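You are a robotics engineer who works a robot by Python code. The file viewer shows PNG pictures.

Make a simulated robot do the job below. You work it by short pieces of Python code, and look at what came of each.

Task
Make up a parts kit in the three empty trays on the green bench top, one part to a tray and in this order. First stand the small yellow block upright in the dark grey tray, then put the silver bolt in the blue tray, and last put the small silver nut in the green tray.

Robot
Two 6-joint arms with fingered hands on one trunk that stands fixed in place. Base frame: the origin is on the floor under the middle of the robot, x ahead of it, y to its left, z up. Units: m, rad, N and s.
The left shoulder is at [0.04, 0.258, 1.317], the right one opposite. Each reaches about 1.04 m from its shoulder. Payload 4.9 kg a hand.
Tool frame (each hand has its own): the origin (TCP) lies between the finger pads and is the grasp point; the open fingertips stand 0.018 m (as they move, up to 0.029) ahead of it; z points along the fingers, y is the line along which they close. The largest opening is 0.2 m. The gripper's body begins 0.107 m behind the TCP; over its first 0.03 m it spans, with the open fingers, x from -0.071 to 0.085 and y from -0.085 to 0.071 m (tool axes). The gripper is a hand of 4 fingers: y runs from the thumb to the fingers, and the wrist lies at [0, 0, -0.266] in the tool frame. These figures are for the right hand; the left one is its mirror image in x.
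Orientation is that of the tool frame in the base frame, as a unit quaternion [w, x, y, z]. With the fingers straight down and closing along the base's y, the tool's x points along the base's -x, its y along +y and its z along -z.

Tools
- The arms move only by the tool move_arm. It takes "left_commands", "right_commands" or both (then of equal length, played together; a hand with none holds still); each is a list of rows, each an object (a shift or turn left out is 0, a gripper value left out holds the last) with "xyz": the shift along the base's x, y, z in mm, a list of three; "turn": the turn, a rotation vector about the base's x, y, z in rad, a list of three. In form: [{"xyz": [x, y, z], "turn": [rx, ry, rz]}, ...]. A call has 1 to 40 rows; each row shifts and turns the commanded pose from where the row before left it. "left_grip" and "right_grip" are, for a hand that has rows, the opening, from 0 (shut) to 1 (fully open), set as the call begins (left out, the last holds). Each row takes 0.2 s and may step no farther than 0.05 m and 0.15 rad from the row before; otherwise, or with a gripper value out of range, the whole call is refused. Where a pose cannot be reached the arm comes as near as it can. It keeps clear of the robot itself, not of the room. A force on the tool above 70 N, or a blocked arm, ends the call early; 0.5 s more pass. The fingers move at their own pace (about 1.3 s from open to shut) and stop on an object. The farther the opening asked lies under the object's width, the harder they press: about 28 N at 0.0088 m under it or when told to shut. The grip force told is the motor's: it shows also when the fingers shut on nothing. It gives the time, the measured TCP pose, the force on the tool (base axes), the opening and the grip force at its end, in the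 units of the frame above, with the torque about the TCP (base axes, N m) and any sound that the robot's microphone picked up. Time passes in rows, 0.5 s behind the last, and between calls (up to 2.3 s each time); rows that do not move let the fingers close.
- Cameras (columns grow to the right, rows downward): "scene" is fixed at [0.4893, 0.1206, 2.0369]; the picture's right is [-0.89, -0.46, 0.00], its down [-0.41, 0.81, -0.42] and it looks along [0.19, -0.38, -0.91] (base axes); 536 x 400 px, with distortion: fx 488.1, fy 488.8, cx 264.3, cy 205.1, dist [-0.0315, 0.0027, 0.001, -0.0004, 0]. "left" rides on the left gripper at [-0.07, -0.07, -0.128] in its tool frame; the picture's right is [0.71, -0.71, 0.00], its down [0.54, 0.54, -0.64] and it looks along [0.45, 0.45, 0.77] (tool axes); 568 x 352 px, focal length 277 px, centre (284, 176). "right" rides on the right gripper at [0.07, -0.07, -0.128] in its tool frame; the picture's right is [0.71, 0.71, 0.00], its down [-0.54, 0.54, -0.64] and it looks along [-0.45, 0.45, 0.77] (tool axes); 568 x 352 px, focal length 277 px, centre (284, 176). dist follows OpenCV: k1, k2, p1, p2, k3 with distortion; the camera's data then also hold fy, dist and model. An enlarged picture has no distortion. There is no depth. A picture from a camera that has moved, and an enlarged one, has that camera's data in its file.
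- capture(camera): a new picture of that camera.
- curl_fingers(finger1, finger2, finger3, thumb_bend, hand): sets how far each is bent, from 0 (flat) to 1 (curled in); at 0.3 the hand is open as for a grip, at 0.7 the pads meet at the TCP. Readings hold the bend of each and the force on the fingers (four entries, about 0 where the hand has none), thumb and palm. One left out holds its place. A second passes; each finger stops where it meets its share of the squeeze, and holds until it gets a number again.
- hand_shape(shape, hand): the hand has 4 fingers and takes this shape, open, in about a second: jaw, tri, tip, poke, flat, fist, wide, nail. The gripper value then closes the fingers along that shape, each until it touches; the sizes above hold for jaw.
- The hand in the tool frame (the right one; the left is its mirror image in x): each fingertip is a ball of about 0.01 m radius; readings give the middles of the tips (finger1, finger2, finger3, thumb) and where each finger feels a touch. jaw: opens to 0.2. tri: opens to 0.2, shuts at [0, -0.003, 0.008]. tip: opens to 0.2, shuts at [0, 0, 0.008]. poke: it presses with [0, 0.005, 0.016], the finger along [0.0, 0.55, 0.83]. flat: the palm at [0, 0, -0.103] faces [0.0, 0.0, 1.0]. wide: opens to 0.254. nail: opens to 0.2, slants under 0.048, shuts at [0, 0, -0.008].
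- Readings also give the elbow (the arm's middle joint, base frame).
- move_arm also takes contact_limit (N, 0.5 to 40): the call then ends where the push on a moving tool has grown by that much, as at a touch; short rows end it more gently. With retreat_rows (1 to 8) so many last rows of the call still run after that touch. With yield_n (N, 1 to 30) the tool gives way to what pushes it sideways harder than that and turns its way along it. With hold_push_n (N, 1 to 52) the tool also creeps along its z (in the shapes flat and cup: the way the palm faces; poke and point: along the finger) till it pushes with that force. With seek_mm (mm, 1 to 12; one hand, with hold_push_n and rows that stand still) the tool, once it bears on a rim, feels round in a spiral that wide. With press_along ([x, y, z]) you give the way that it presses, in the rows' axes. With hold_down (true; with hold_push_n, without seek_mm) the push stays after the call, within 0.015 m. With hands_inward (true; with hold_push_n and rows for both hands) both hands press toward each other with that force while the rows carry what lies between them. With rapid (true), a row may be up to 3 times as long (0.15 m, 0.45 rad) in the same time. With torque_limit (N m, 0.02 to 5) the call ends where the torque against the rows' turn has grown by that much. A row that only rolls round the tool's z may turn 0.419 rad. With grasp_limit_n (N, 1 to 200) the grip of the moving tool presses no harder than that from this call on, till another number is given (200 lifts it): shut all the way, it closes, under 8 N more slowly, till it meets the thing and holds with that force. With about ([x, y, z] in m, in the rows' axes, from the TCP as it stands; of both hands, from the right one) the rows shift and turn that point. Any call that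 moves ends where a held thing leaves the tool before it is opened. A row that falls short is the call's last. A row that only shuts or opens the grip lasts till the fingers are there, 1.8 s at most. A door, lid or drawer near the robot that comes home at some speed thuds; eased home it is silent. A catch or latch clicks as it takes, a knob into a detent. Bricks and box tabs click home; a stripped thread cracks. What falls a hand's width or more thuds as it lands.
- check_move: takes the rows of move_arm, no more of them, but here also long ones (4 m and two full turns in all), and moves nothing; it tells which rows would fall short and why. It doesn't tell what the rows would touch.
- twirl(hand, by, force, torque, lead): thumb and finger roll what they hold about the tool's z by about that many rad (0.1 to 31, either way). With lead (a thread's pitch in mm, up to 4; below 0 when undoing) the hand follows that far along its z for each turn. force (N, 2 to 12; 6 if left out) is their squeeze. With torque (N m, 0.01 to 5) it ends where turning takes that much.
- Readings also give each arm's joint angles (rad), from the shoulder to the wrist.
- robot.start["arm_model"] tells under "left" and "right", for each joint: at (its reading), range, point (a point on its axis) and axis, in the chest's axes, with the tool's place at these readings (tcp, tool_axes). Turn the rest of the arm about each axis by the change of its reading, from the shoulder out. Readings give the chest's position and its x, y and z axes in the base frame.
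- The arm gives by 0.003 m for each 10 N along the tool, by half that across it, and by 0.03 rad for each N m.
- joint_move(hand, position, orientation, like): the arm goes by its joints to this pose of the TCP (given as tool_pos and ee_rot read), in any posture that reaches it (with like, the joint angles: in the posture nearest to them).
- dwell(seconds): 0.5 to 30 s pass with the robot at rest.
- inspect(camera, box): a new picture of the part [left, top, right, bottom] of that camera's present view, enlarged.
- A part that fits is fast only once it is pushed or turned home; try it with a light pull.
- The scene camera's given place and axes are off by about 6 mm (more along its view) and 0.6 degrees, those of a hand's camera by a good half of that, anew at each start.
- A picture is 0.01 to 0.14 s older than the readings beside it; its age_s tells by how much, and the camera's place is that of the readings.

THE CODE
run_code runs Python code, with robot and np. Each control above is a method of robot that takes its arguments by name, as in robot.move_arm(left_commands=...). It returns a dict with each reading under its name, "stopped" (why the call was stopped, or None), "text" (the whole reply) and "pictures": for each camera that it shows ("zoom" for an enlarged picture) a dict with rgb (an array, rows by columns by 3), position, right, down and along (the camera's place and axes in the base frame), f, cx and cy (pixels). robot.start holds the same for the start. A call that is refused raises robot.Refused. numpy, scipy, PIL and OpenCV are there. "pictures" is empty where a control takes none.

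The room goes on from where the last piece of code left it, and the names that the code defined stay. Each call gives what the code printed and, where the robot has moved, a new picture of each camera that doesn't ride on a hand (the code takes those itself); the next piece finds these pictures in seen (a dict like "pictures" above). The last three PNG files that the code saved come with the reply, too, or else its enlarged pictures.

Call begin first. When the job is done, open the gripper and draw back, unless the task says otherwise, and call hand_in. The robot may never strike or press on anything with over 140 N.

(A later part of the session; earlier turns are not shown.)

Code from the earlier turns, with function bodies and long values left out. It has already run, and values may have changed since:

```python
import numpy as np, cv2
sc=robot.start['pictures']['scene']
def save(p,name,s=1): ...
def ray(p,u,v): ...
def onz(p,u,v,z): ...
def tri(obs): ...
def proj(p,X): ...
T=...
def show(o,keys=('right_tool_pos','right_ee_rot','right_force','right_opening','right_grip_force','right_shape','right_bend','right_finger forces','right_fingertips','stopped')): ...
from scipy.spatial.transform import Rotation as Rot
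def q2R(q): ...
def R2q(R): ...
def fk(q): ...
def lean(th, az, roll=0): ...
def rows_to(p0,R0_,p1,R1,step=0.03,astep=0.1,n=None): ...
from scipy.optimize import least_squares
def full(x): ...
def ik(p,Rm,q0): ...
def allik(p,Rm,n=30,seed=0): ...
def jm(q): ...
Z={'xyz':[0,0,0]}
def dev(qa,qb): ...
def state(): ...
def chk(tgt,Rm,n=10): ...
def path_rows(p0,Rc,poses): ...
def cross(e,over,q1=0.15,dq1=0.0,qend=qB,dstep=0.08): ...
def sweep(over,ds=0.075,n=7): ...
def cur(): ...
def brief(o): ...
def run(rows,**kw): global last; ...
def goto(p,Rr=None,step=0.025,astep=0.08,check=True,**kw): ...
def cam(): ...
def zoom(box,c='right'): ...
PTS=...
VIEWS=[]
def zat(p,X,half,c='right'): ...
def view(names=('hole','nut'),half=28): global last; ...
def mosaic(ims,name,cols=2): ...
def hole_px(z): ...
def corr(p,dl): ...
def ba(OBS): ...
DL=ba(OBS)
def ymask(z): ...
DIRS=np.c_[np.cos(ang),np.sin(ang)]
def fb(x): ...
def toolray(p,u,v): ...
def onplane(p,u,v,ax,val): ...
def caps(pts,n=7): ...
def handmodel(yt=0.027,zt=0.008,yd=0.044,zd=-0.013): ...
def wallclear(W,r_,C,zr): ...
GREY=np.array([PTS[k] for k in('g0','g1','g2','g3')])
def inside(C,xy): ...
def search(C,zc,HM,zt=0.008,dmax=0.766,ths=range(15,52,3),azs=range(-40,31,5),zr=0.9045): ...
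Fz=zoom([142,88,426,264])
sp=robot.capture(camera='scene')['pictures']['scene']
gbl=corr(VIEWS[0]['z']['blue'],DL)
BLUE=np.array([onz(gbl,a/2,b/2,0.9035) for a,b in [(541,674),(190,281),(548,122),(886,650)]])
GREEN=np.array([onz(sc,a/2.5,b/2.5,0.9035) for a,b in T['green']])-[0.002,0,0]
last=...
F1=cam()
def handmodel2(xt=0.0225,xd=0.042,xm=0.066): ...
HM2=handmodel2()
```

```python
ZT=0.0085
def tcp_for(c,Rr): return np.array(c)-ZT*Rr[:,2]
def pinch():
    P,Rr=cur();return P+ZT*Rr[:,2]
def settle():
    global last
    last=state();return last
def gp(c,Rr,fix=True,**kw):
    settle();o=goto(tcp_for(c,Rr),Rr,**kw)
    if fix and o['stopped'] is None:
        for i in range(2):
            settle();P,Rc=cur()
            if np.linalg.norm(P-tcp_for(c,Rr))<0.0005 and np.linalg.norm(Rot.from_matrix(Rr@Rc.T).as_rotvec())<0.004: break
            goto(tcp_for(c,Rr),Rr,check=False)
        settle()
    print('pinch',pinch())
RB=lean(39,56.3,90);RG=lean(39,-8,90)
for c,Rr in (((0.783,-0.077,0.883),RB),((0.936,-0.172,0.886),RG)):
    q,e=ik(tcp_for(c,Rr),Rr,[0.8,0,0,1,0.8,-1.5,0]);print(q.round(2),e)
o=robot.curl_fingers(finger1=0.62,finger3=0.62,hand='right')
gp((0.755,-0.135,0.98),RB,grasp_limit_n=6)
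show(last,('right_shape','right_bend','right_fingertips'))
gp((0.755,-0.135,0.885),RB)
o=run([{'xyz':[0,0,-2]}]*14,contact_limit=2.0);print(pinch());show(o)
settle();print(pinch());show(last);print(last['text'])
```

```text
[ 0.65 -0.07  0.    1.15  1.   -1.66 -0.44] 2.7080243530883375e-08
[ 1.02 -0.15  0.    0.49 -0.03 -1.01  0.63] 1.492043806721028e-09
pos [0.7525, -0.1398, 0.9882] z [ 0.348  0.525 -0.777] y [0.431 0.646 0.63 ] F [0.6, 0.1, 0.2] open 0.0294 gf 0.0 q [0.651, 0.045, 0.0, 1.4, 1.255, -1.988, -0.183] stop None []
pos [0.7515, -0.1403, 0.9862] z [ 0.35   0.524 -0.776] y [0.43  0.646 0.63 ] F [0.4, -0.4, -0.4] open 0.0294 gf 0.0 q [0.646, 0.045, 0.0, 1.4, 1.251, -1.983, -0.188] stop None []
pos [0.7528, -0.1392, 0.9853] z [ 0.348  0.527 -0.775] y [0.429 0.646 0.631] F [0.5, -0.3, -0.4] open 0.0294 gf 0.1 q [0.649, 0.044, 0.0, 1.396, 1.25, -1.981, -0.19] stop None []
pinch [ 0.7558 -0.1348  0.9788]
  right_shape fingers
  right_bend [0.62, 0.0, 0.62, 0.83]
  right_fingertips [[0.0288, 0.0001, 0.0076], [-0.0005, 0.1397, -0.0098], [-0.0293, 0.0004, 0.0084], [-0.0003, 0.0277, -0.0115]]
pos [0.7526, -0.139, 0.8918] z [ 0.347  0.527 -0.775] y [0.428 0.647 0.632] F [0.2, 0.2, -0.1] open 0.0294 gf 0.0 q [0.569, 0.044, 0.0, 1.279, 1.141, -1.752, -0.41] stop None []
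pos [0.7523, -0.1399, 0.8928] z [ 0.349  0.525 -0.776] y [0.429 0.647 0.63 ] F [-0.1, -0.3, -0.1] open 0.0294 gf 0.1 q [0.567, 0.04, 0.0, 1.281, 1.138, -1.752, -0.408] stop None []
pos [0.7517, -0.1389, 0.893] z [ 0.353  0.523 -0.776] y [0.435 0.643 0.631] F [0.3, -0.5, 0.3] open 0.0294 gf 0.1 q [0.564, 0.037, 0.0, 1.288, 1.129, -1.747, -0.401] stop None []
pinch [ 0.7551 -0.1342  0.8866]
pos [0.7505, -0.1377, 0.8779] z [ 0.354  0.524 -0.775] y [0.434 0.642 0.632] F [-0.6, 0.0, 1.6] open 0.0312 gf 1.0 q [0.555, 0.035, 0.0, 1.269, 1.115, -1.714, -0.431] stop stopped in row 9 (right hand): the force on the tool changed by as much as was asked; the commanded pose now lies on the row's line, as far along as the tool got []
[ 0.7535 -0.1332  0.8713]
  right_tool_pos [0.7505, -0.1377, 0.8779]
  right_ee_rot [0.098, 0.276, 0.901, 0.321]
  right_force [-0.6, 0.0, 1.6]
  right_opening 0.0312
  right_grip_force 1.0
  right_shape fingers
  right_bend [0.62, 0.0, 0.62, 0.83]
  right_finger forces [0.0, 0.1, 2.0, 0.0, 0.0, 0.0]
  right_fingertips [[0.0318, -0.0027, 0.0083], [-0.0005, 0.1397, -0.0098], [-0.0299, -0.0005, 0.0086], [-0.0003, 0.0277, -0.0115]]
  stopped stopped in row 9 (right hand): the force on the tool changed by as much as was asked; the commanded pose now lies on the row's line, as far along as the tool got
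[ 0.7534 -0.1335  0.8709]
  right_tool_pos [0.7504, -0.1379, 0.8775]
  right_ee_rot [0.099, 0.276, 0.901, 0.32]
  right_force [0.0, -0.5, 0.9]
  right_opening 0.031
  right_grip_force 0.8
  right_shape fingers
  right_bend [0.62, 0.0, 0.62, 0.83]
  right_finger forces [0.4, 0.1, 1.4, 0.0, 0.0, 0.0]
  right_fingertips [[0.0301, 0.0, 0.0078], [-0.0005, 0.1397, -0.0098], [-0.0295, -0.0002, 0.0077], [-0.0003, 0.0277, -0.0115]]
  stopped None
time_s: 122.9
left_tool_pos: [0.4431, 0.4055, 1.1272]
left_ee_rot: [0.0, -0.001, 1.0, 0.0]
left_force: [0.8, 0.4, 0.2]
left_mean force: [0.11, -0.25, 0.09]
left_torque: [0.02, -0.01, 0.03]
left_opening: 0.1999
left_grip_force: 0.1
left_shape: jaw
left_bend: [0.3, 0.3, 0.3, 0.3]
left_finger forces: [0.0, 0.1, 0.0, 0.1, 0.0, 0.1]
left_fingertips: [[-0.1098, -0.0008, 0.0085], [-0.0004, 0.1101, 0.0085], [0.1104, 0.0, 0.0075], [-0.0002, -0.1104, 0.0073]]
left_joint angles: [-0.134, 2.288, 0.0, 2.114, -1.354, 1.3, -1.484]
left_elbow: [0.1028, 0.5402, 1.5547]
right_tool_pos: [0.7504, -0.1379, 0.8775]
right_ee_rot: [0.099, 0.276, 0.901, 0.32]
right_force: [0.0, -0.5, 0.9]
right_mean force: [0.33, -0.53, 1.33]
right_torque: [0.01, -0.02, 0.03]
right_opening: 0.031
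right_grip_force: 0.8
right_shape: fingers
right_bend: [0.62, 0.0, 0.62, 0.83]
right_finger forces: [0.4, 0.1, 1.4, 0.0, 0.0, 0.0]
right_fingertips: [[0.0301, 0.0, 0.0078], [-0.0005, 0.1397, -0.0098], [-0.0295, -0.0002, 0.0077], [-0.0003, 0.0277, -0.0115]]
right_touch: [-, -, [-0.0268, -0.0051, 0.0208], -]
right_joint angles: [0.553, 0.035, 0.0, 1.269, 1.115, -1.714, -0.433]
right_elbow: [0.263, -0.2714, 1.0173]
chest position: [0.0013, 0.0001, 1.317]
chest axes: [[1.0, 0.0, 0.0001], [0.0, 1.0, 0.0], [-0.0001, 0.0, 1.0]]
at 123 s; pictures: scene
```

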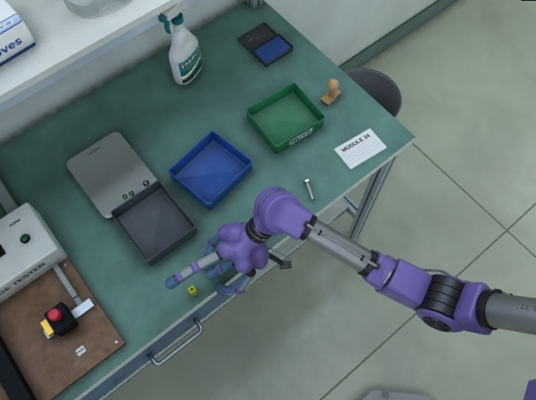

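```python
ZB=0.858
run([{'xyz':[0,0,10]}]*6)
BK=PTS['hole'].copy()
gp((BK[0],BK[1],0.93),RB)
d=view(('hole',),half=60)
z=d['z']['hole'];print(hole_px(z),proj(corr(z,DL),BK))
gp((BK[0],BK[1],0.908),RB,step=0.008)
d2=view(('hole',),half=60);z=d2['z']['hole']
mosaic([d['pic'],d['z']['hole'],d2['pic'],z],'c.png')
print(proj(corr(z,DL),BK))
```

```text
pos [0.7514, -0.1365, 0.9385] z [ 0.354  0.522 -0.776] y [0.436 0.642 0.631] F [-1.1, 0.1, 0.1] open 0.03 gf 0.2 q [0.597, 0.037, 0.0, 1.354, 1.176, -1.861, -0.293] stop None []
pos [0.7807, -0.0829, 0.9355] z [ 0.346  0.523 -0.779] y [0.429 0.651 0.627] F [0.1, -0.4, 0.5] open 0.03 gf 0.0 q [0.684, -0.066, 0.0, 1.208, 1.038, -1.78, -0.346] stop None []
pos [0.7798, -0.0834, 0.9368] z [ 0.349  0.521 -0.778] y [0.427 0.651 0.628] F [-0.2, 0.0, -0.3] open 0.03 gf 0.1 q [0.682, -0.068, 0.0, 1.211, 1.038, -1.78, -0.346] stop None []
pos [0.7807, -0.0801, 0.9369] z [ 0.346  0.525 -0.778] y [0.437 0.643 0.629] F [0.5, 0.1, 0.3] open 0.03 gf 0.0 q [0.681, -0.072, 0.0, 1.211, 1.037, -1.775, -0.335] stop None []
pinch [ 0.7836 -0.0759  0.9304]
[306.2914 202.8896] [300.2597 197.7944]
pos [0.7793, -0.0818, 0.9143] z [ 0.348  0.525 -0.777] y [0.437 0.643 0.629] F [0.1, 0.3, 0.2] open 0.03 gf 0.1 q [0.665, -0.066, 0.0, 1.182, 1.021, -1.723, -0.384] stop None []
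pos [0.7805, -0.0809, 0.9142] z [ 0.355  0.521 -0.776] y [0.429 0.647 0.63 ] F [-0.1, -0.9, -0.7] open 0.03 gf 0.1 q [0.658, -0.07, 0.0, 1.19, 1.009, -1.71, -0.394] stop None []
pos [0.7788, -0.0824, 0.9147] z [ 0.351  0.524 -0.776] y [0.434 0.644 0.63 ] F [-0.2, 0.2, -0.2] open 0.03 gf 0.1 q [0.66, -0.068, 0.0, 1.189, 1.018, -1.723, -0.384] stop None []
pinch [ 0.7815 -0.0778  0.9078]
[300.3415 195.7351]
at 134 s; pictures: scene, c.png
```

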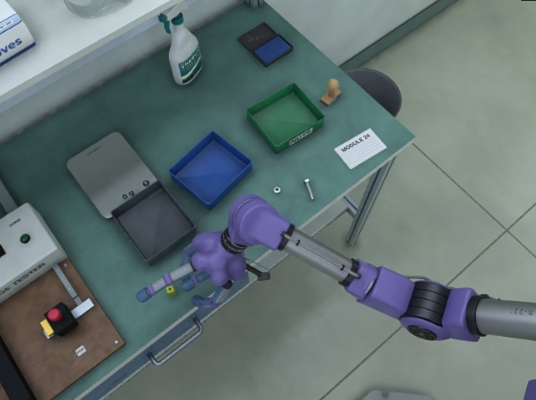

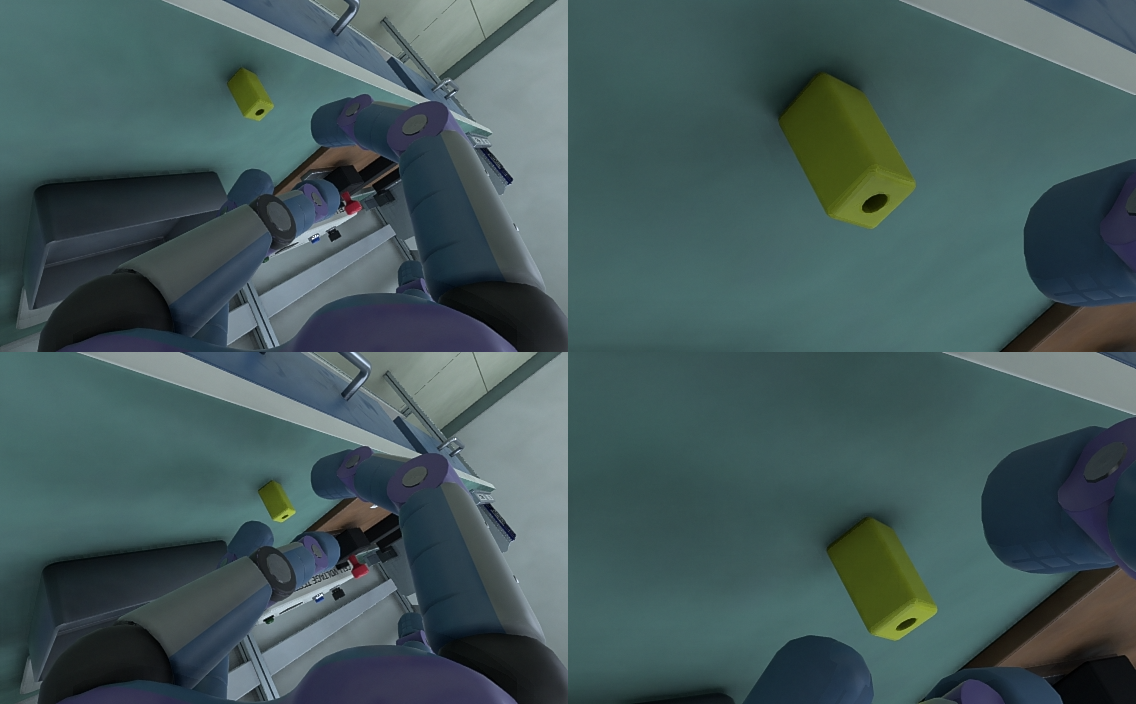

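```python
print(last['text'])
z=d2['z']['hole'];hp=hole_px(z);print(hp,onz(corr(z,DL),*hp,0.8887))
last=robot.dwell(seconds=2)
sp=robot.capture(camera='scene')['pictures']['scene'];save(sp,'a.png',2.5)
zs=zoom([140,265,205,315],'scene');save(zs,'b.png',2)
p=cam();z=zoom([240,120,320,170]);save(z,'c.png',2);hp=hole_px(z);print(hp,onz(corr(z,DL),*hp,0.8887))
```

```text
time_s: 133.9
left_tool_pos: [0.4431, 0.4055, 1.1271]
left_ee_rot: [0.0, -0.001, 1.0, 0.0]
left_force: [-0.5, 0.3, -0.1]
left_mean force: [-0.22, -0.17, 0.1]
left_torque: [0.01, 0.0, 0.0]
left_opening: 0.1999
left_grip_force: 0.0
left_shape: jaw
left_bend: [0.3, 0.3, 0.3, 0.3]
left_finger forces: [0.0, 0.0, 0.1, 0.0, 0.1, 0.0]
left_fingertips: [[-0.1098, -0.0008, 0.0085], [-0.0004, 0.1101, 0.0085], [0.1104, 0.0, 0.0075], [-0.0002, -0.1104, 0.0073]]
left_joint angles: [-0.134, 2.288, 0.0, 2.114, -1.354, 1.3, -1.484]
left_elbow: [0.1049, 0.5414, 1.5546]
right_tool_pos: [0.7785, -0.0822, 0.9145]
right_ee_rot: [0.097, 0.275, 0.901, 0.32]
right_force: [-0.9, -0.6, 0.2]
right_mean force: [0.08, 0.14, -0.15]
right_torque: [-0.02, -0.01, 0.01]
right_opening: 0.03
right_grip_force: 0.1
right_shape: fingers
right_bend: [0.62, 0.0, 0.62, 0.83]
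right_finger forces: [0.1, 0.0, 0.0, 0.0, 0.0, 0.0]
right_fingertips: [[0.0301, 0.0, 0.0078], [-0.0005, 0.1397, -0.0098], [-0.03, 0.0006, 0.0079], [-0.0003, 0.0277, -0.0115]]
right_joint angles: [0.658, -0.068, 0.0, 1.192, 1.016, -1.721, -0.386]
right_elbow: [0.2948, -0.2326, 1.0439]
chest position: [0.0014, 0.0001, 1.317]
chest axes: [[1.0, 0.0, 0.0], [0.0, 1.0, 0.0], [0.0, 0.0, 1.0]]
[337.7213 271.7459] [ 0.832  -0.0508  0.8887]
[319.3468 314.6783] [ 0.832  -0.0507  0.8887]
at 136 s; pictures: scene, a.png, b.png, c.png
```

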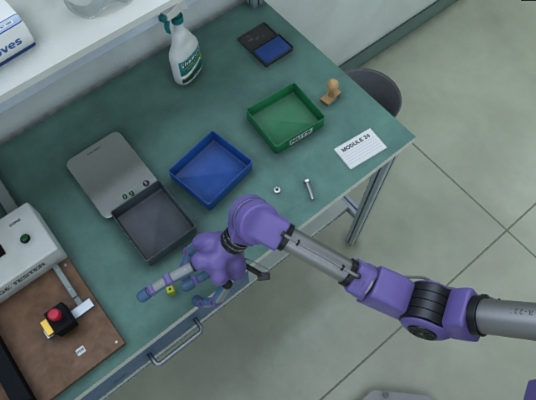

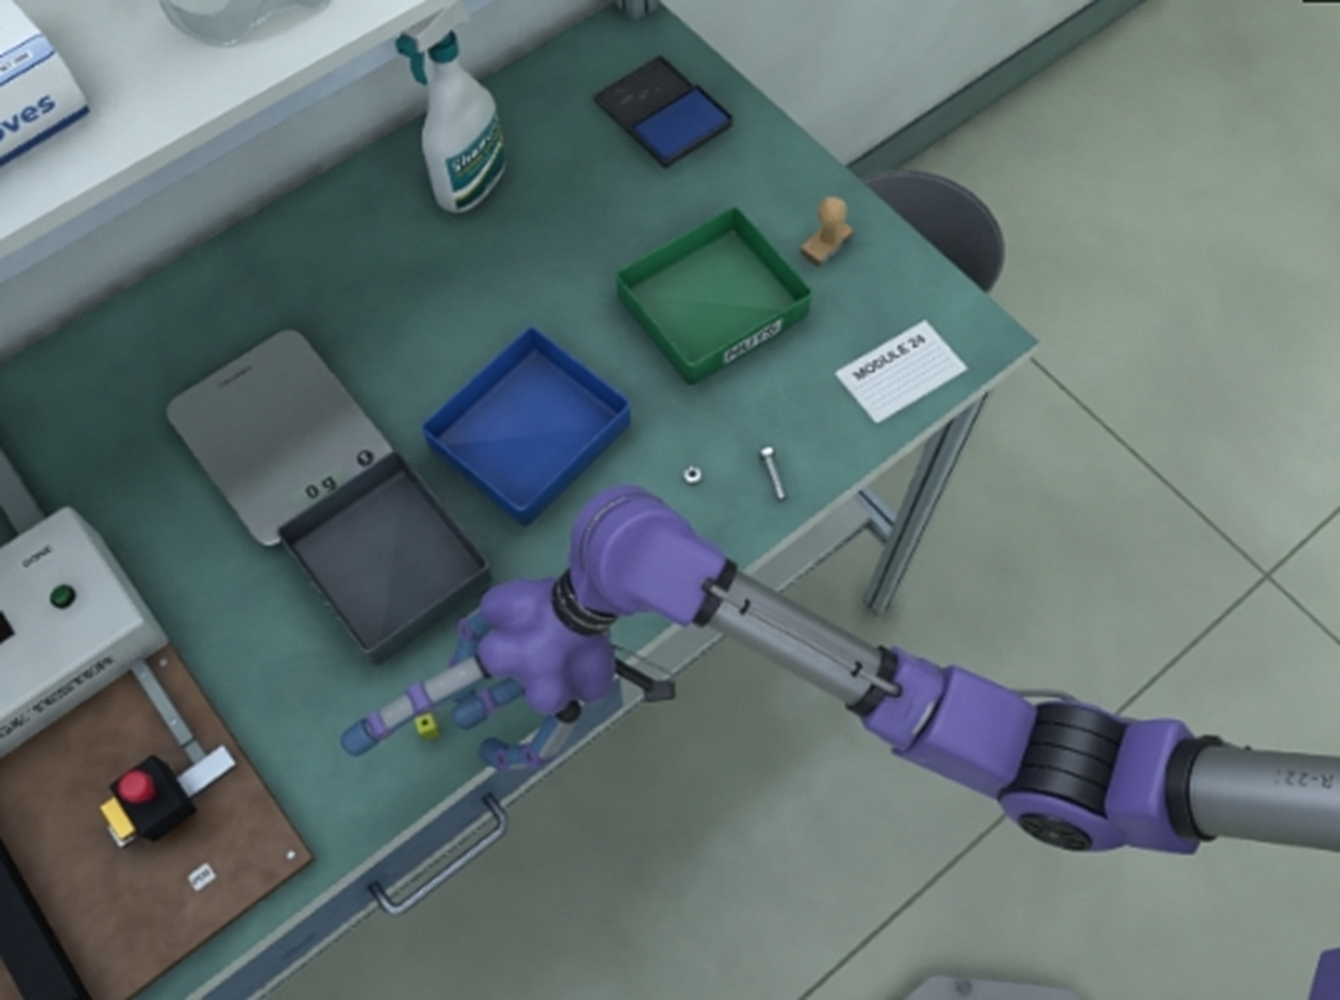

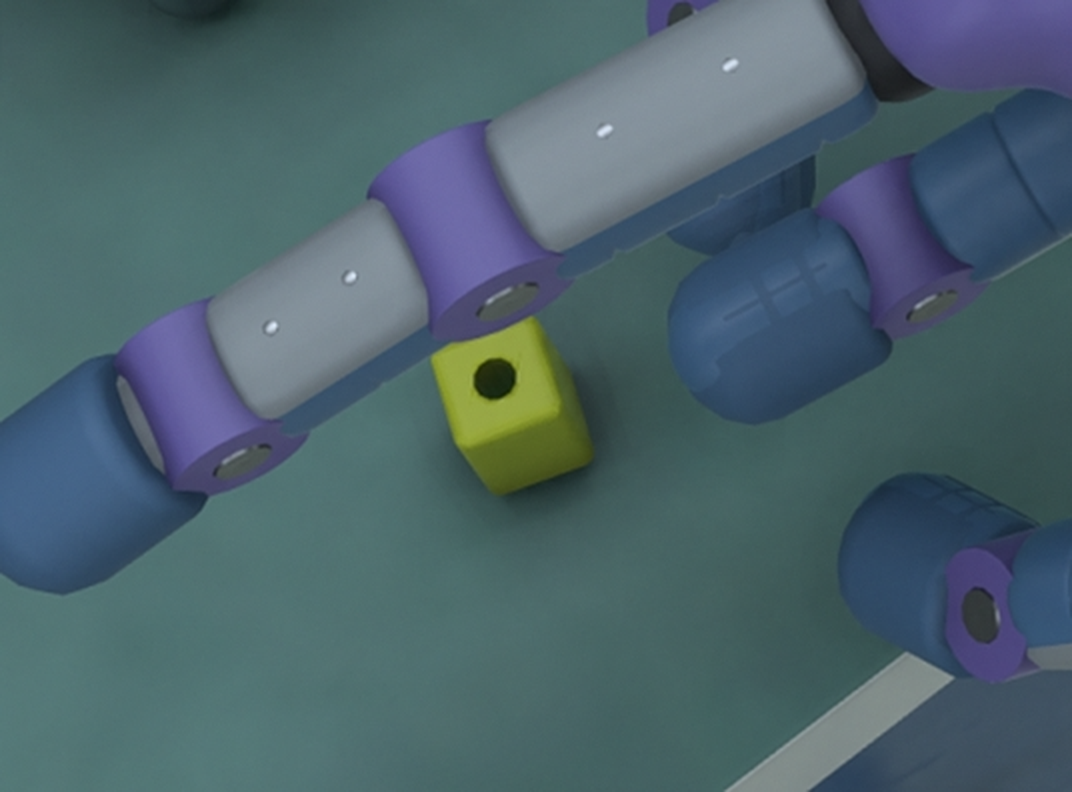

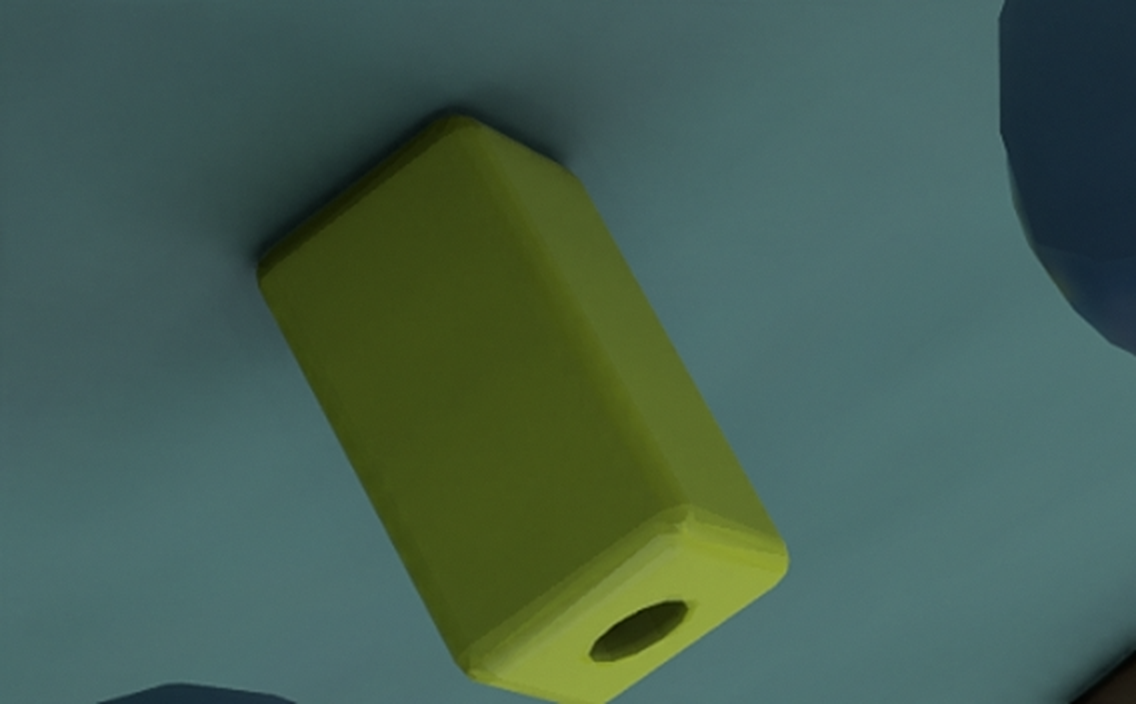

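```python
PTS['hole']=np.array([0.832,-0.0507,0.8887])
NV=[view(('hole',),half=34)]
run([{'xyz':[0,0,10]}]*4)
gp((0.825,-0.06,0.96),RB,fix=False);NV.append(view(('hole',),half=34))
gp((0.825,-0.06,0.96),lean(35,25,90),fix=False);NV.append(view(('hole',),half=34))
def fit_block(views,x0):
    S=[]
    for d in views:
        z=d['z']['hole'];P=cv2.findNonZero(ymask(z))[:,0].astype(float);S.append((corr(z,DL),(P@DIRS.T).max(0)+0.5,hole_px(z)))
    for q,s,hp in S: print('  on plane',onz(q,*hp,0.8887))
    X,e=tri([(q,*hp) for q,s,hp in S]);print('tri',X,e)
    def fb(x):
        w,l,h,r_=0.017,0.017,0.0308,0.0016;out=[]
        Rz=Rot.from_euler('z',x[0]).as_matrix()
        C=np.array([[a*(w/2-r_),b*(l/2-r_),c] for a in(-1,1) for b in(-1,1) for c in(-r_,-h+r_)])@Rz.T+X
        for q,s,hp in S:
            uv=np.array([proj(q,c) for c in C])+(hp-proj(q,X));dep=(C-q['position'])@q['along']
            out+=list((uv@DIRS.T+(r_*q['f']/dep)[:,None]).max(0)-s)
        return out
    s=least_squares(fb,[x0]);print('yaw',np.degrees(s.x[0]),np.std(s.fun));return X,np.degrees(s.x[0])
mosaic(sum([[d['pic'],d['z']['hole']] for d in NV],[]),'c.png')
X,yaw=fit_block(NV,0.9)
```

```text
pos [0.7779, -0.0817, 0.9558] z [ 0.355  0.522 -0.776] y [0.432 0.644 0.631] F [-0.7, 1.3, -0.1] open 0.03 gf 0.0 q [0.688, -0.07, 0.0, 1.25, 1.056, -1.822, -0.297] stop None []
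pos [0.823, -0.0628, 0.9695] z [ 0.344  0.526 -0.778] y [0.436 0.644 0.628] F [0.2, 0.9, 0.0] open 0.03 gf 0.1 q [0.848, -0.089, 0.0, 1.002, 1.004, -1.716, -0.367] stop None []
pinch [ 0.8259 -0.0583  0.9629]
pos [0.8213, -0.0645, 0.9636] z [ 0.517  0.245 -0.82 ] y [0.745 0.344 0.572] F [-0.5, -0.6, -0.1] open 0.03 gf 0.0 q [0.721, -0.241, 0.0, 1.216, 0.499, -1.637, 0.161] stop None []
pinch [ 0.8257 -0.0624  0.9566]
  on plane [ 0.832  -0.0507  0.8887]
  on plane [ 0.8297 -0.054   0.8887]
  on plane [ 0.8298 -0.0528  0.8887]
tri [ 0.829  -0.0532  0.8895] [0.0009142587776487074, 0.0011991195859521024, 0.0003759996749094966]
yaw 47.55650329183416 1.9541398562552275
at 143 s; pictures: scene, c.png
```

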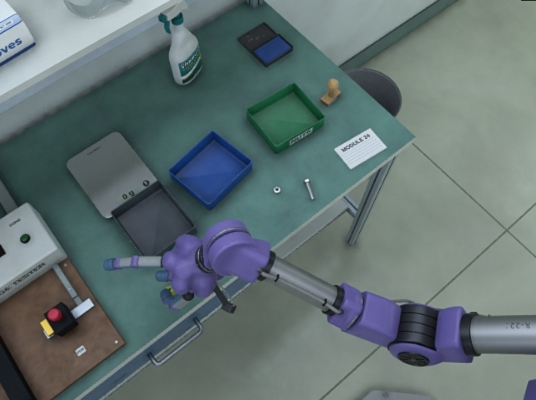

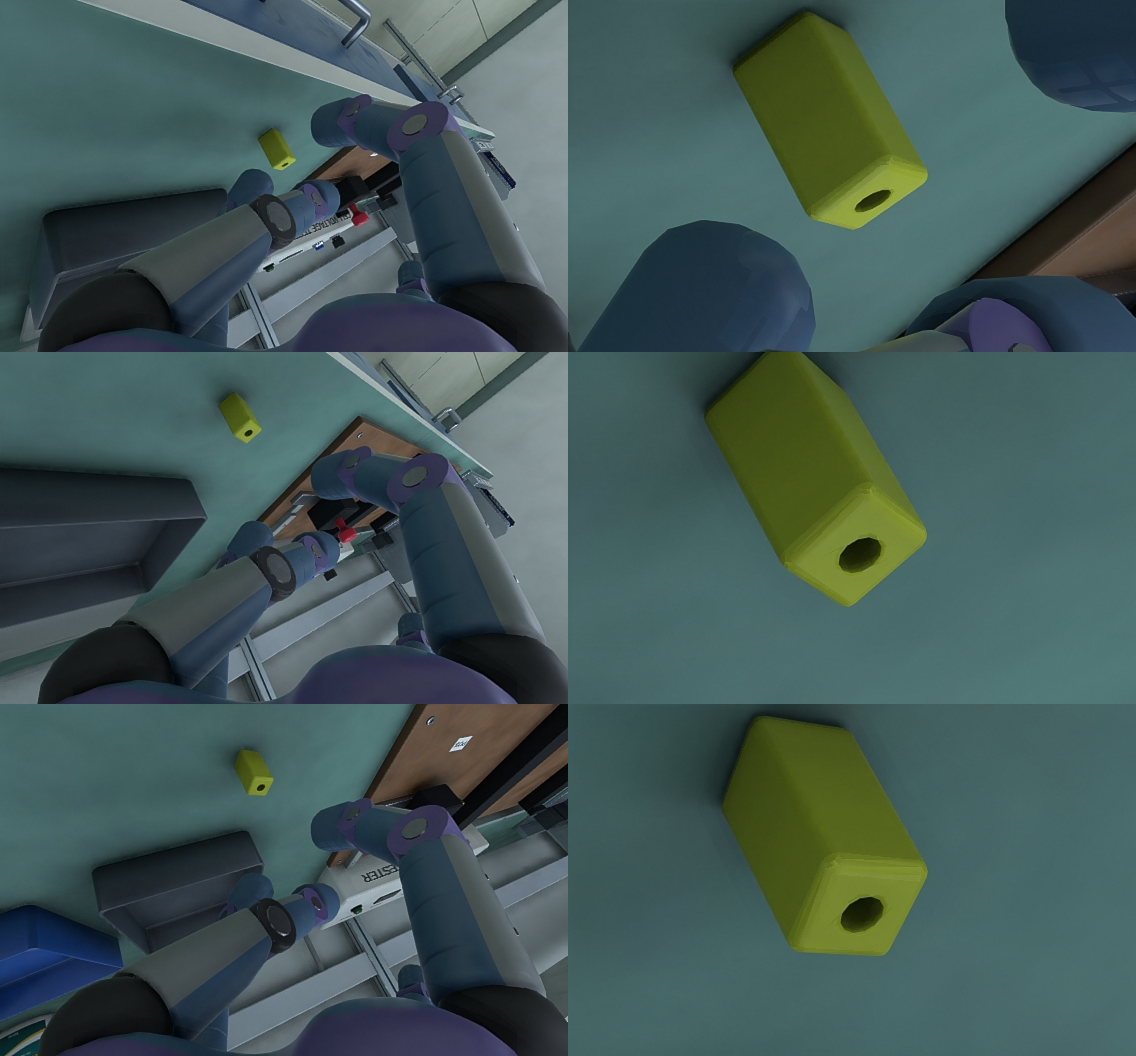

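```python
BK=np.array([0.8293,-0.0533,0.8887]);PTS['hole']=BK.copy()
RB=lean(39,47.5,90)
print(wallclear((HM2[:,:3]-[0,0,ZT])@lean(39,47.5).T+[BK[0],BK[1],0.8825],HM2[:,3],GREY,0.9045).min())
def look_block():
    d=view(('hole',),half=60);z=d['z']['hole']
    X=onz(corr(z,DL),*hole_px(z),0.8887);print('block at',X);return d,X
gp((BK[0],BK[1],0.93),RB,fix=False);d,X=look_block()
ims=[d['pic'],d['z']['hole']]
if np.linalg.norm(X-BK)<0.005:
    gp((BK[0],BK[1],0.908),RB,step=0.008);d,X=look_block();ims+=[d['pic'],d['z']['hole']]
mosaic(ims,'c.png')
```

```text
0.031107849868861573
pos [0.8246, -0.0564, 0.9378] z [ 0.428  0.462 -0.777] y [0.528 0.57  0.63 ] F [-0.4, 0.4, 0.2] open 0.03 gf 0.0 q [0.766, -0.134, 0.0, 1.063, 0.829, -1.583, -0.284] stop None []
pinch [ 0.8282 -0.0525  0.9312]
block at [ 0.8309 -0.0532  0.8887]
pos [0.8269, -0.0565, 0.9147] z [ 0.424  0.463 -0.778] y [0.525 0.575 0.628] F [0.1, -0.8, 0.0] open 0.03 gf 0.1 q [0.761, -0.127, 0.0, 1.016, 0.819, -1.525, -0.339] stop None []
pos [0.8252, -0.058, 0.9143] z [ 0.422  0.467 -0.777] y [0.525 0.573 0.629] F [-0.5, -0.3, -0.5] open 0.03 gf 0.1 q [0.754, -0.124, 0.0, 1.023, 0.829, -1.531, -0.335] stop None []
pos [0.8251, -0.0582, 0.9142] z [ 0.422  0.467 -0.777] y [0.525 0.573 0.629] F [-1.1, -0.4, 0.5] open 0.03 gf 0.1 q [0.759, -0.126, 0.0, 1.018, 0.829, -1.531, -0.335] stop None []
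pinch [ 0.8285 -0.0541  0.9075]
block at [ 0.831  -0.053   0.8887]
at 149 s; pictures: scene, c.png
```

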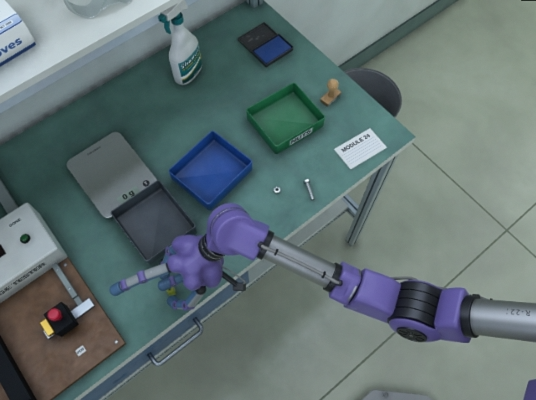

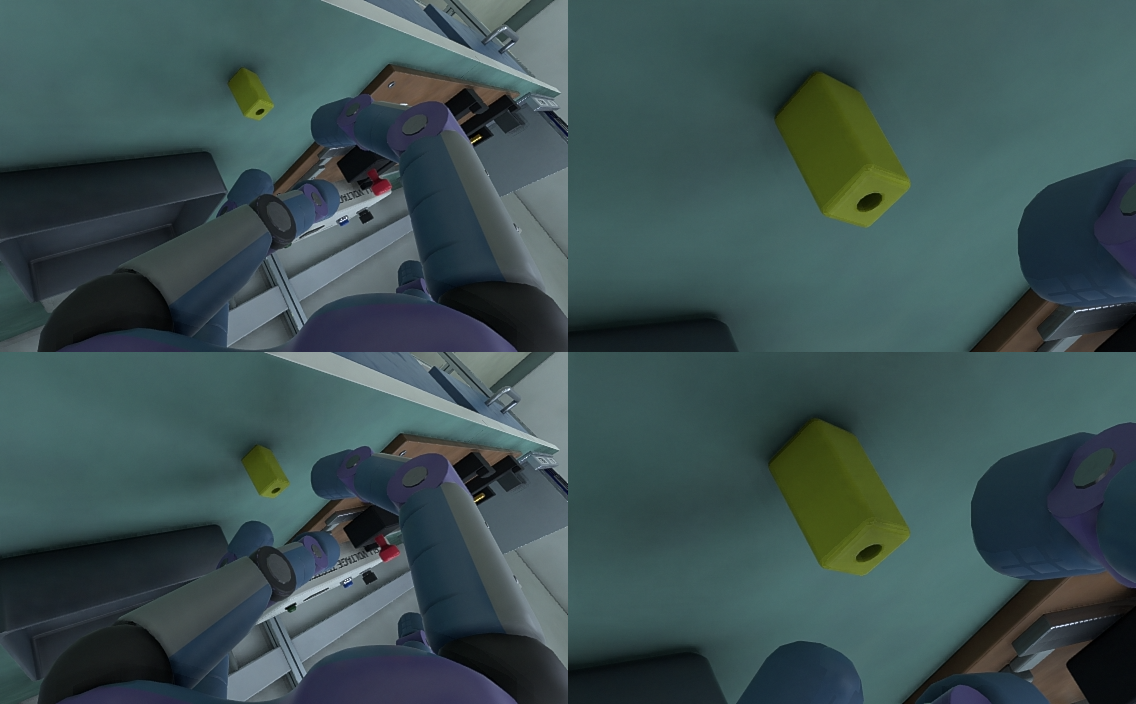

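```python
ZT=0.0115
BK=np.array([0.8297,-0.0533,0.8887])
gp((BK[0],BK[1],0.8825),RB,step=0.004,contact_limit=2.5)
d=view(('hole',),half=60);save(d['z']['hole'],'a.png',2)
sp=robot.capture(camera='scene')['pictures']['scene'];save(zat(sp,BK,30,'scene'),'b.png',2)
show(last)
```

```text
pos [0.8245, -0.0574, 0.8904] z [ 0.426  0.464 -0.776] y [0.53  0.567 0.63 ] F [0.4, 0.7, 0.2] open 0.03 gf 0.1 q [0.745, -0.124, 0.0, 0.981, 0.806, -1.466, -0.372] stop None []
pos [0.8255, -0.0592, 0.8922] z [ 0.424  0.459 -0.78 ] y [0.523 0.579 0.625] F [-0.1, -0.4, 0.4] open 0.03 gf 0.1 q [0.749, -0.124, 0.0, 0.981, 0.806, -1.471, -0.38] stop None []
pos [0.8232, -0.0601, 0.8912] z [ 0.43   0.467 -0.772] y [0.521 0.57  0.635] F [-0.2, 0.1, -0.4] open 0.03 gf 0.0 q [0.74, -0.12, 0.0, 0.99, 0.819, -1.468, -0.384] stop None []
pinch [ 0.8282 -0.0544  0.8824]
  right_tool_pos [0.8233, -0.0599, 0.8913]
  right_ee_rot [0.122, 0.339, 0.878, 0.315]
  right_force [-0.3, -0.4, 0.0]
  right_opening 0.03
  right_grip_force 0.0
  right_shape fingers
  right_bend [0.62, 0.0, 0.62, 0.83]
  right_finger forces [0.0, 0.1, 0.0, 0.0, 0.0, 0.0]
  right_fingertips [[0.0301, 0.0, 0.0078], [-0.0005, 0.1397, -0.0098], [-0.03, 0.0006, 0.0079], [-0.0003, 0.0277, -0.0115]]
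  stopped None
at 155 s; pictures: scene, a.png, b.png
```

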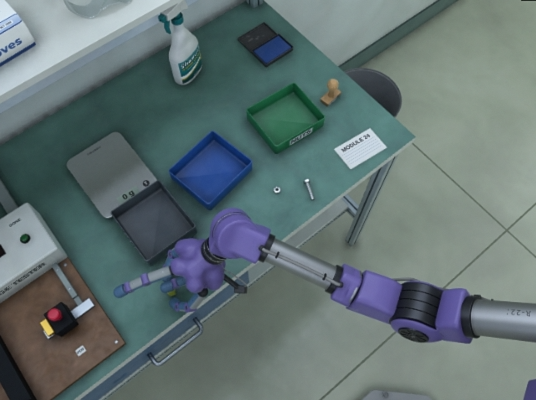

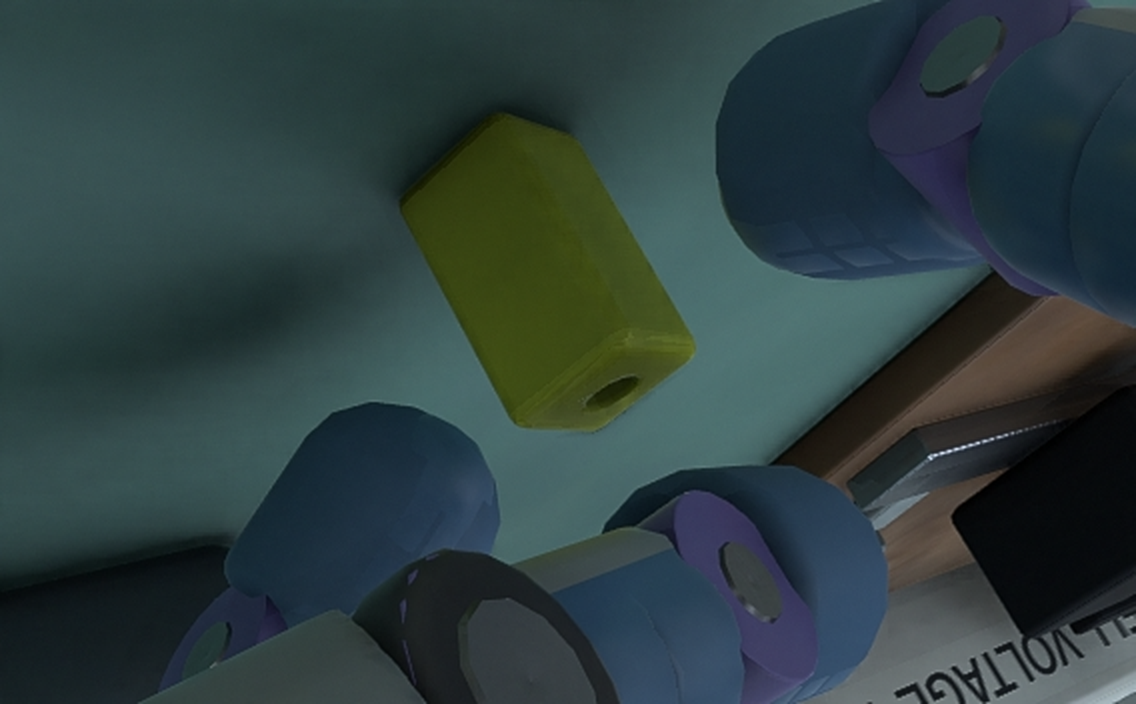

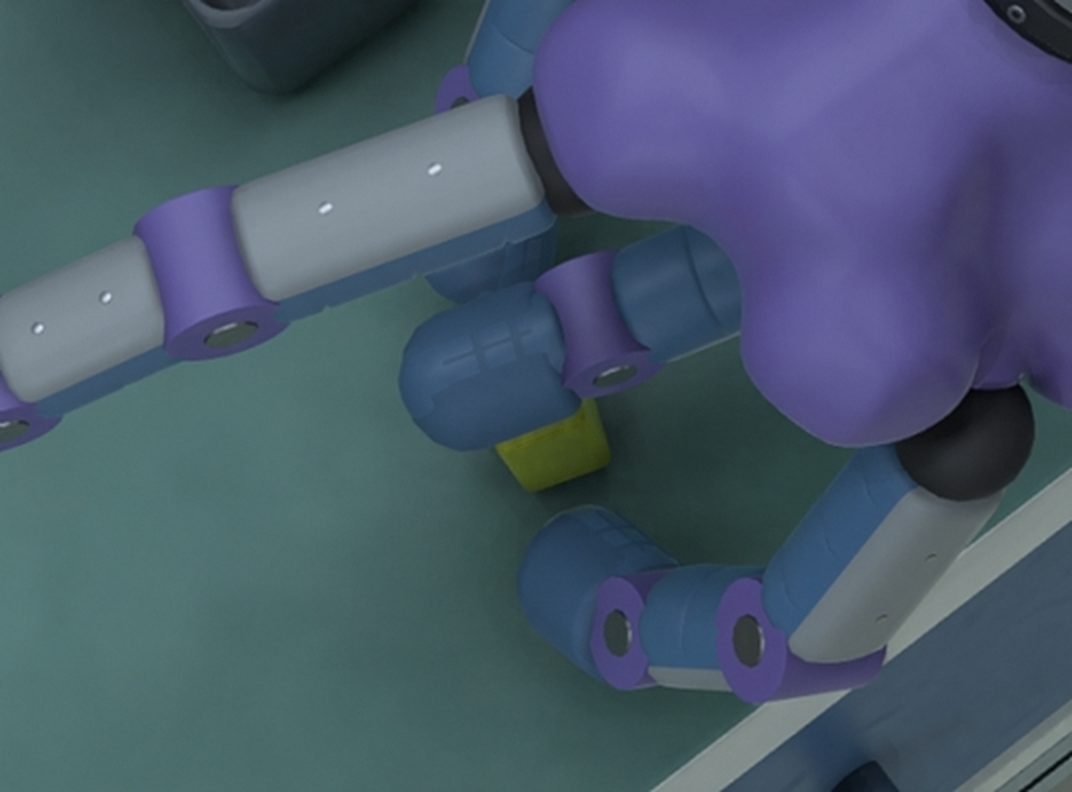

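```python
run([{'xyz':[1.1,0.9,0]},Z],grasp_limit_n=6);settle();print(pinch())
def fing(**kw):
    global last
    o=robot.curl_fingers(hand='right',**kw)
    if o['stopped']: print('STOP',o['stopped'])
    last=robot.dwell(seconds=1.0);show(last,('right_bend','right_fingertips','right_finger forces','right_touch','right_mean force','right_grip_force'))
fing(finger1=0.645,finger3=0.645)
a=view(('hole',),half=60)
fing(finger1=0.71,finger3=0.71)
b=view(('hole',),half=60)
mosaic([a['z']['hole'],b['z']['hole']],'a.png')
```

```text
pos [0.8256, -0.0575, 0.8929] z [ 0.428  0.47  -0.772] y [0.518 0.572 0.636] F [0.3, -0.1, -0.8] open 0.03 gf 0.2 q [0.744, -0.122, 0.0, 0.983, 0.815, -1.464, -0.386] stop None []
[ 0.8306 -0.052   0.8842]
  right_bend [0.64, 0.0, 0.64, 0.83]
  right_fingertips [[0.0249, -0.0004, 0.0076], [-0.0005, 0.1397, -0.0098], [-0.0252, 0.0002, 0.0082], [-0.0003, 0.0277, -0.0115]]
  right_finger forces [0.0, 0.0, 0.0, 0.1, 0.1, 0.0]
  right_touch None
  right_mean force [0.06, 0.08, 0.11]
  right_grip_force 0.0
  right_bend [0.67, 0.0, 0.66, 0.83]
  right_fingertips [[0.0165, -0.0009, 0.0089], [-0.0005, 0.1397, -0.0098], [-0.0172, 0.0001, 0.0103], [-0.0003, 0.0277, -0.0115]]
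  right_finger forces [1.0, 0.0, 1.1, 0.1, 0.0, 0.0]
  right_touch [[0.0079, -0.0005, 0.009], None, [-0.0095, -0.0003, 0.0102], None]
  right_mean force [-0.18, -0.35, 0.88]
  right_grip_force 1.2
at 161 s; pictures: scene, a.png
```

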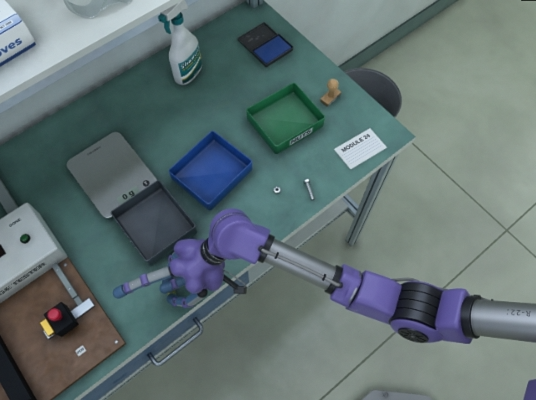

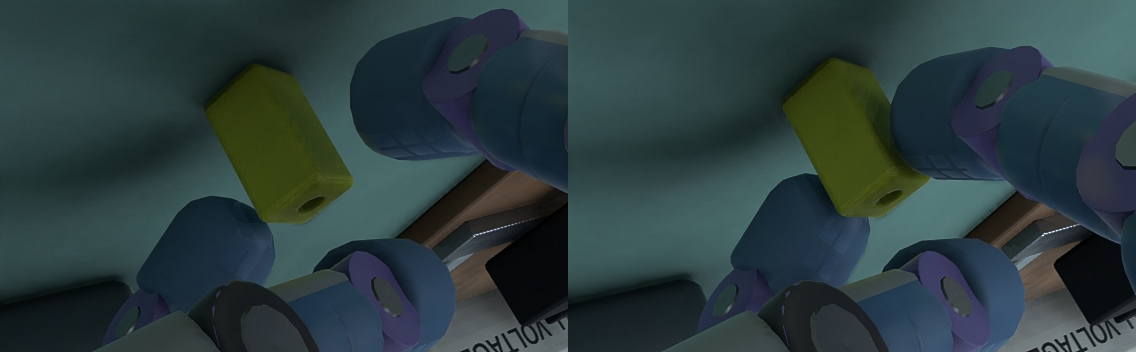

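```python
fing(finger1=0.64,finger3=0.64)
run([{'xyz':[0,0,-2.0]},Z]);settle();print(pinch())
fing(finger1=0.78,finger3=0.78)
last=robot.dwell(seconds=1.5);show(last,('right_tool_pos','right_bend','right_fingertips','right_finger forces','right_touch','right_mean force','right_grip_force'))
b=view(('hole',),half=60);save(b['z']['hole'],'a.png',2)
```

```text
right_bend [0.64, 0.0, 0.64, 0.83]
  right_fingertips [[0.0253, 0.0003, 0.0076], [-0.0005, 0.1397, -0.0098], [-0.0252, 0.0004, 0.0091], [-0.0003, 0.0277, -0.0115]]
  right_finger forces [0.1, 0.1, 0.0, 0.0, 0.0, 0.0]
  right_touch None
  right_mean force [-0.15, 0.0, -0.02]
  right_grip_force 0.1
pos [0.8251, -0.0581, 0.8908] z [ 0.424  0.47  -0.774] y [0.522 0.571 0.633] F [-0.4, 0.0, 0.3] open 0.027 gf 0.1 q [0.745, -0.12, 0.0, 0.977, 0.817, -1.457, -0.391] stop None []
[ 0.8301 -0.0527  0.8823]
  right_bend [0.68, 0.0, 0.68, 0.83]
  right_fingertips [[0.017, -0.0001, 0.0065], [-0.0005, 0.1397, -0.0098], [-0.0169, -0.0003, 0.0056], [-0.0003, 0.0277, -0.0115]]
  right_finger forces [1.2, 0.1, 1.3, 0.0, 0.1, 0.0]
  right_touch [[0.0085, -0.0002, 0.0056], None, [-0.0091, 0.0008, 0.0062], None]
  right_mean force [0.02, 0.08, -0.02]
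  right_grip_force 1.7
  right_tool_pos [0.8252, -0.0581, 0.8911]
  right_bend [0.68, 0.0, 0.68, 0.83]
  right_fingertips [[0.017, -0.0001, 0.0065], [-0.0005, 0.1397, -0.0098], [-0.0169, -0.0003, 0.0056], [-0.0003, 0.0277, -0.0115]]
  right_finger forces [1.3, 0.1, 1.4, 0.0, 0.0, 0.1]
  right_touch [[0.008, -0.0003, 0.0067], None, [-0.0083, 0.0002, 0.0065], None]
  right_mean force [0.14, 0.0, -0.26]
  right_grip_force 1.2
at 168 s; pictures: scene, a.png
```

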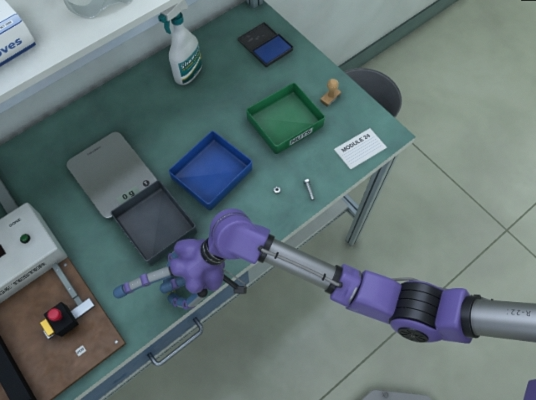

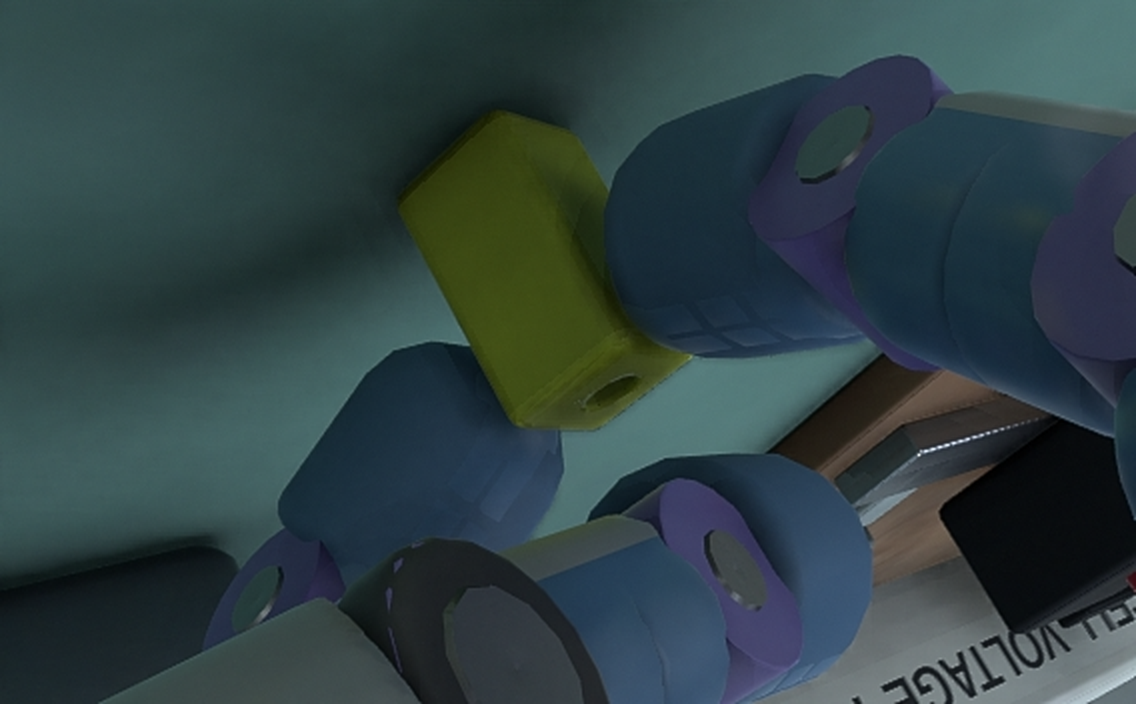

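```python
fing(finger1=0.64,finger3=0.64)
run([Z],grasp_limit_n=16);settle();print(pinch())
fing(finger1=0.715,finger3=0.715)
last=robot.dwell(seconds=1.5);show(last,('right_tool_pos','right_bend','right_fingertips','right_finger forces','right_touch','right_mean force','right_grip_force'))
b=view(('hole',),half=60);save(b['z']['hole'],'a.png',2)
P,Rr=cur();print([P+Rr@np.array(t) for t in last['right_touch'] if t])
```

```text
right_bend [0.64, 0.0, 0.64, 0.83]
  right_fingertips [[0.024, -0.0003, 0.008], [-0.0005, 0.1397, -0.0098], [-0.025, 0.0001, 0.008], [-0.0003, 0.0277, -0.0115]]
  right_finger forces [0.0, 0.0, 0.1, 0.0, 0.0, 0.0]
  right_touch None
  right_mean force [0.1, 0.05, 0.0]
  right_grip_force 0.0
pos [0.8252, -0.0581, 0.8911] z [ 0.428  0.47  -0.772] y [0.518 0.572 0.636] F [0.2, -0.6, 0.2] open 0.0266 gf 0.1 q [0.745, -0.12, 0.0, 0.977, 0.815, -1.457, -0.391] stop None []
[ 0.8301 -0.0527  0.8822]
  right_bend [0.66, 0.0, 0.66, 0.83]
  right_fingertips [[0.016, -0.0009, 0.0109], [-0.0005, 0.1397, -0.0098], [-0.0156, 0.0003, 0.0113], [-0.0003, 0.0277, -0.0115]]
  right_finger forces [3.2, 0.1, 3.1, 0.0, 0.1, 0.1]
  right_touch [[0.0082, 0.0002, 0.0107], None, [-0.0097, -0.0002, 0.0111], None]
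  right_mean force [-0.41, -0.34, 2.4]
  right_grip_force 3.2
  right_tool_pos [0.8257, -0.0571, 0.8919]
  right_bend [0.66, 0.0, 0.66, 0.83]
  right_fingertips [[0.016, -0.0009, 0.0109], [-0.0005, 0.1397, -0.0098], [-0.0156, 0.0003, 0.0113], [-0.0003, 0.0277, -0.0115]]
  right_finger forces [3.4, 0.1, 3.1, 0.1, 0.1, 0.0]
  right_touch [[0.0097, -0.0001, 0.011], None, [-0.0079, -0.0002, 0.0111], None]
  right_mean force [-0.24, -0.27, 3.06]
  right_grip_force 3.3
[array([ 0.8239, -0.0456,  0.8833]), array([ 0.8364, -0.0576,  0.8838])]
at 176 s; pictures: scene, a.png
```

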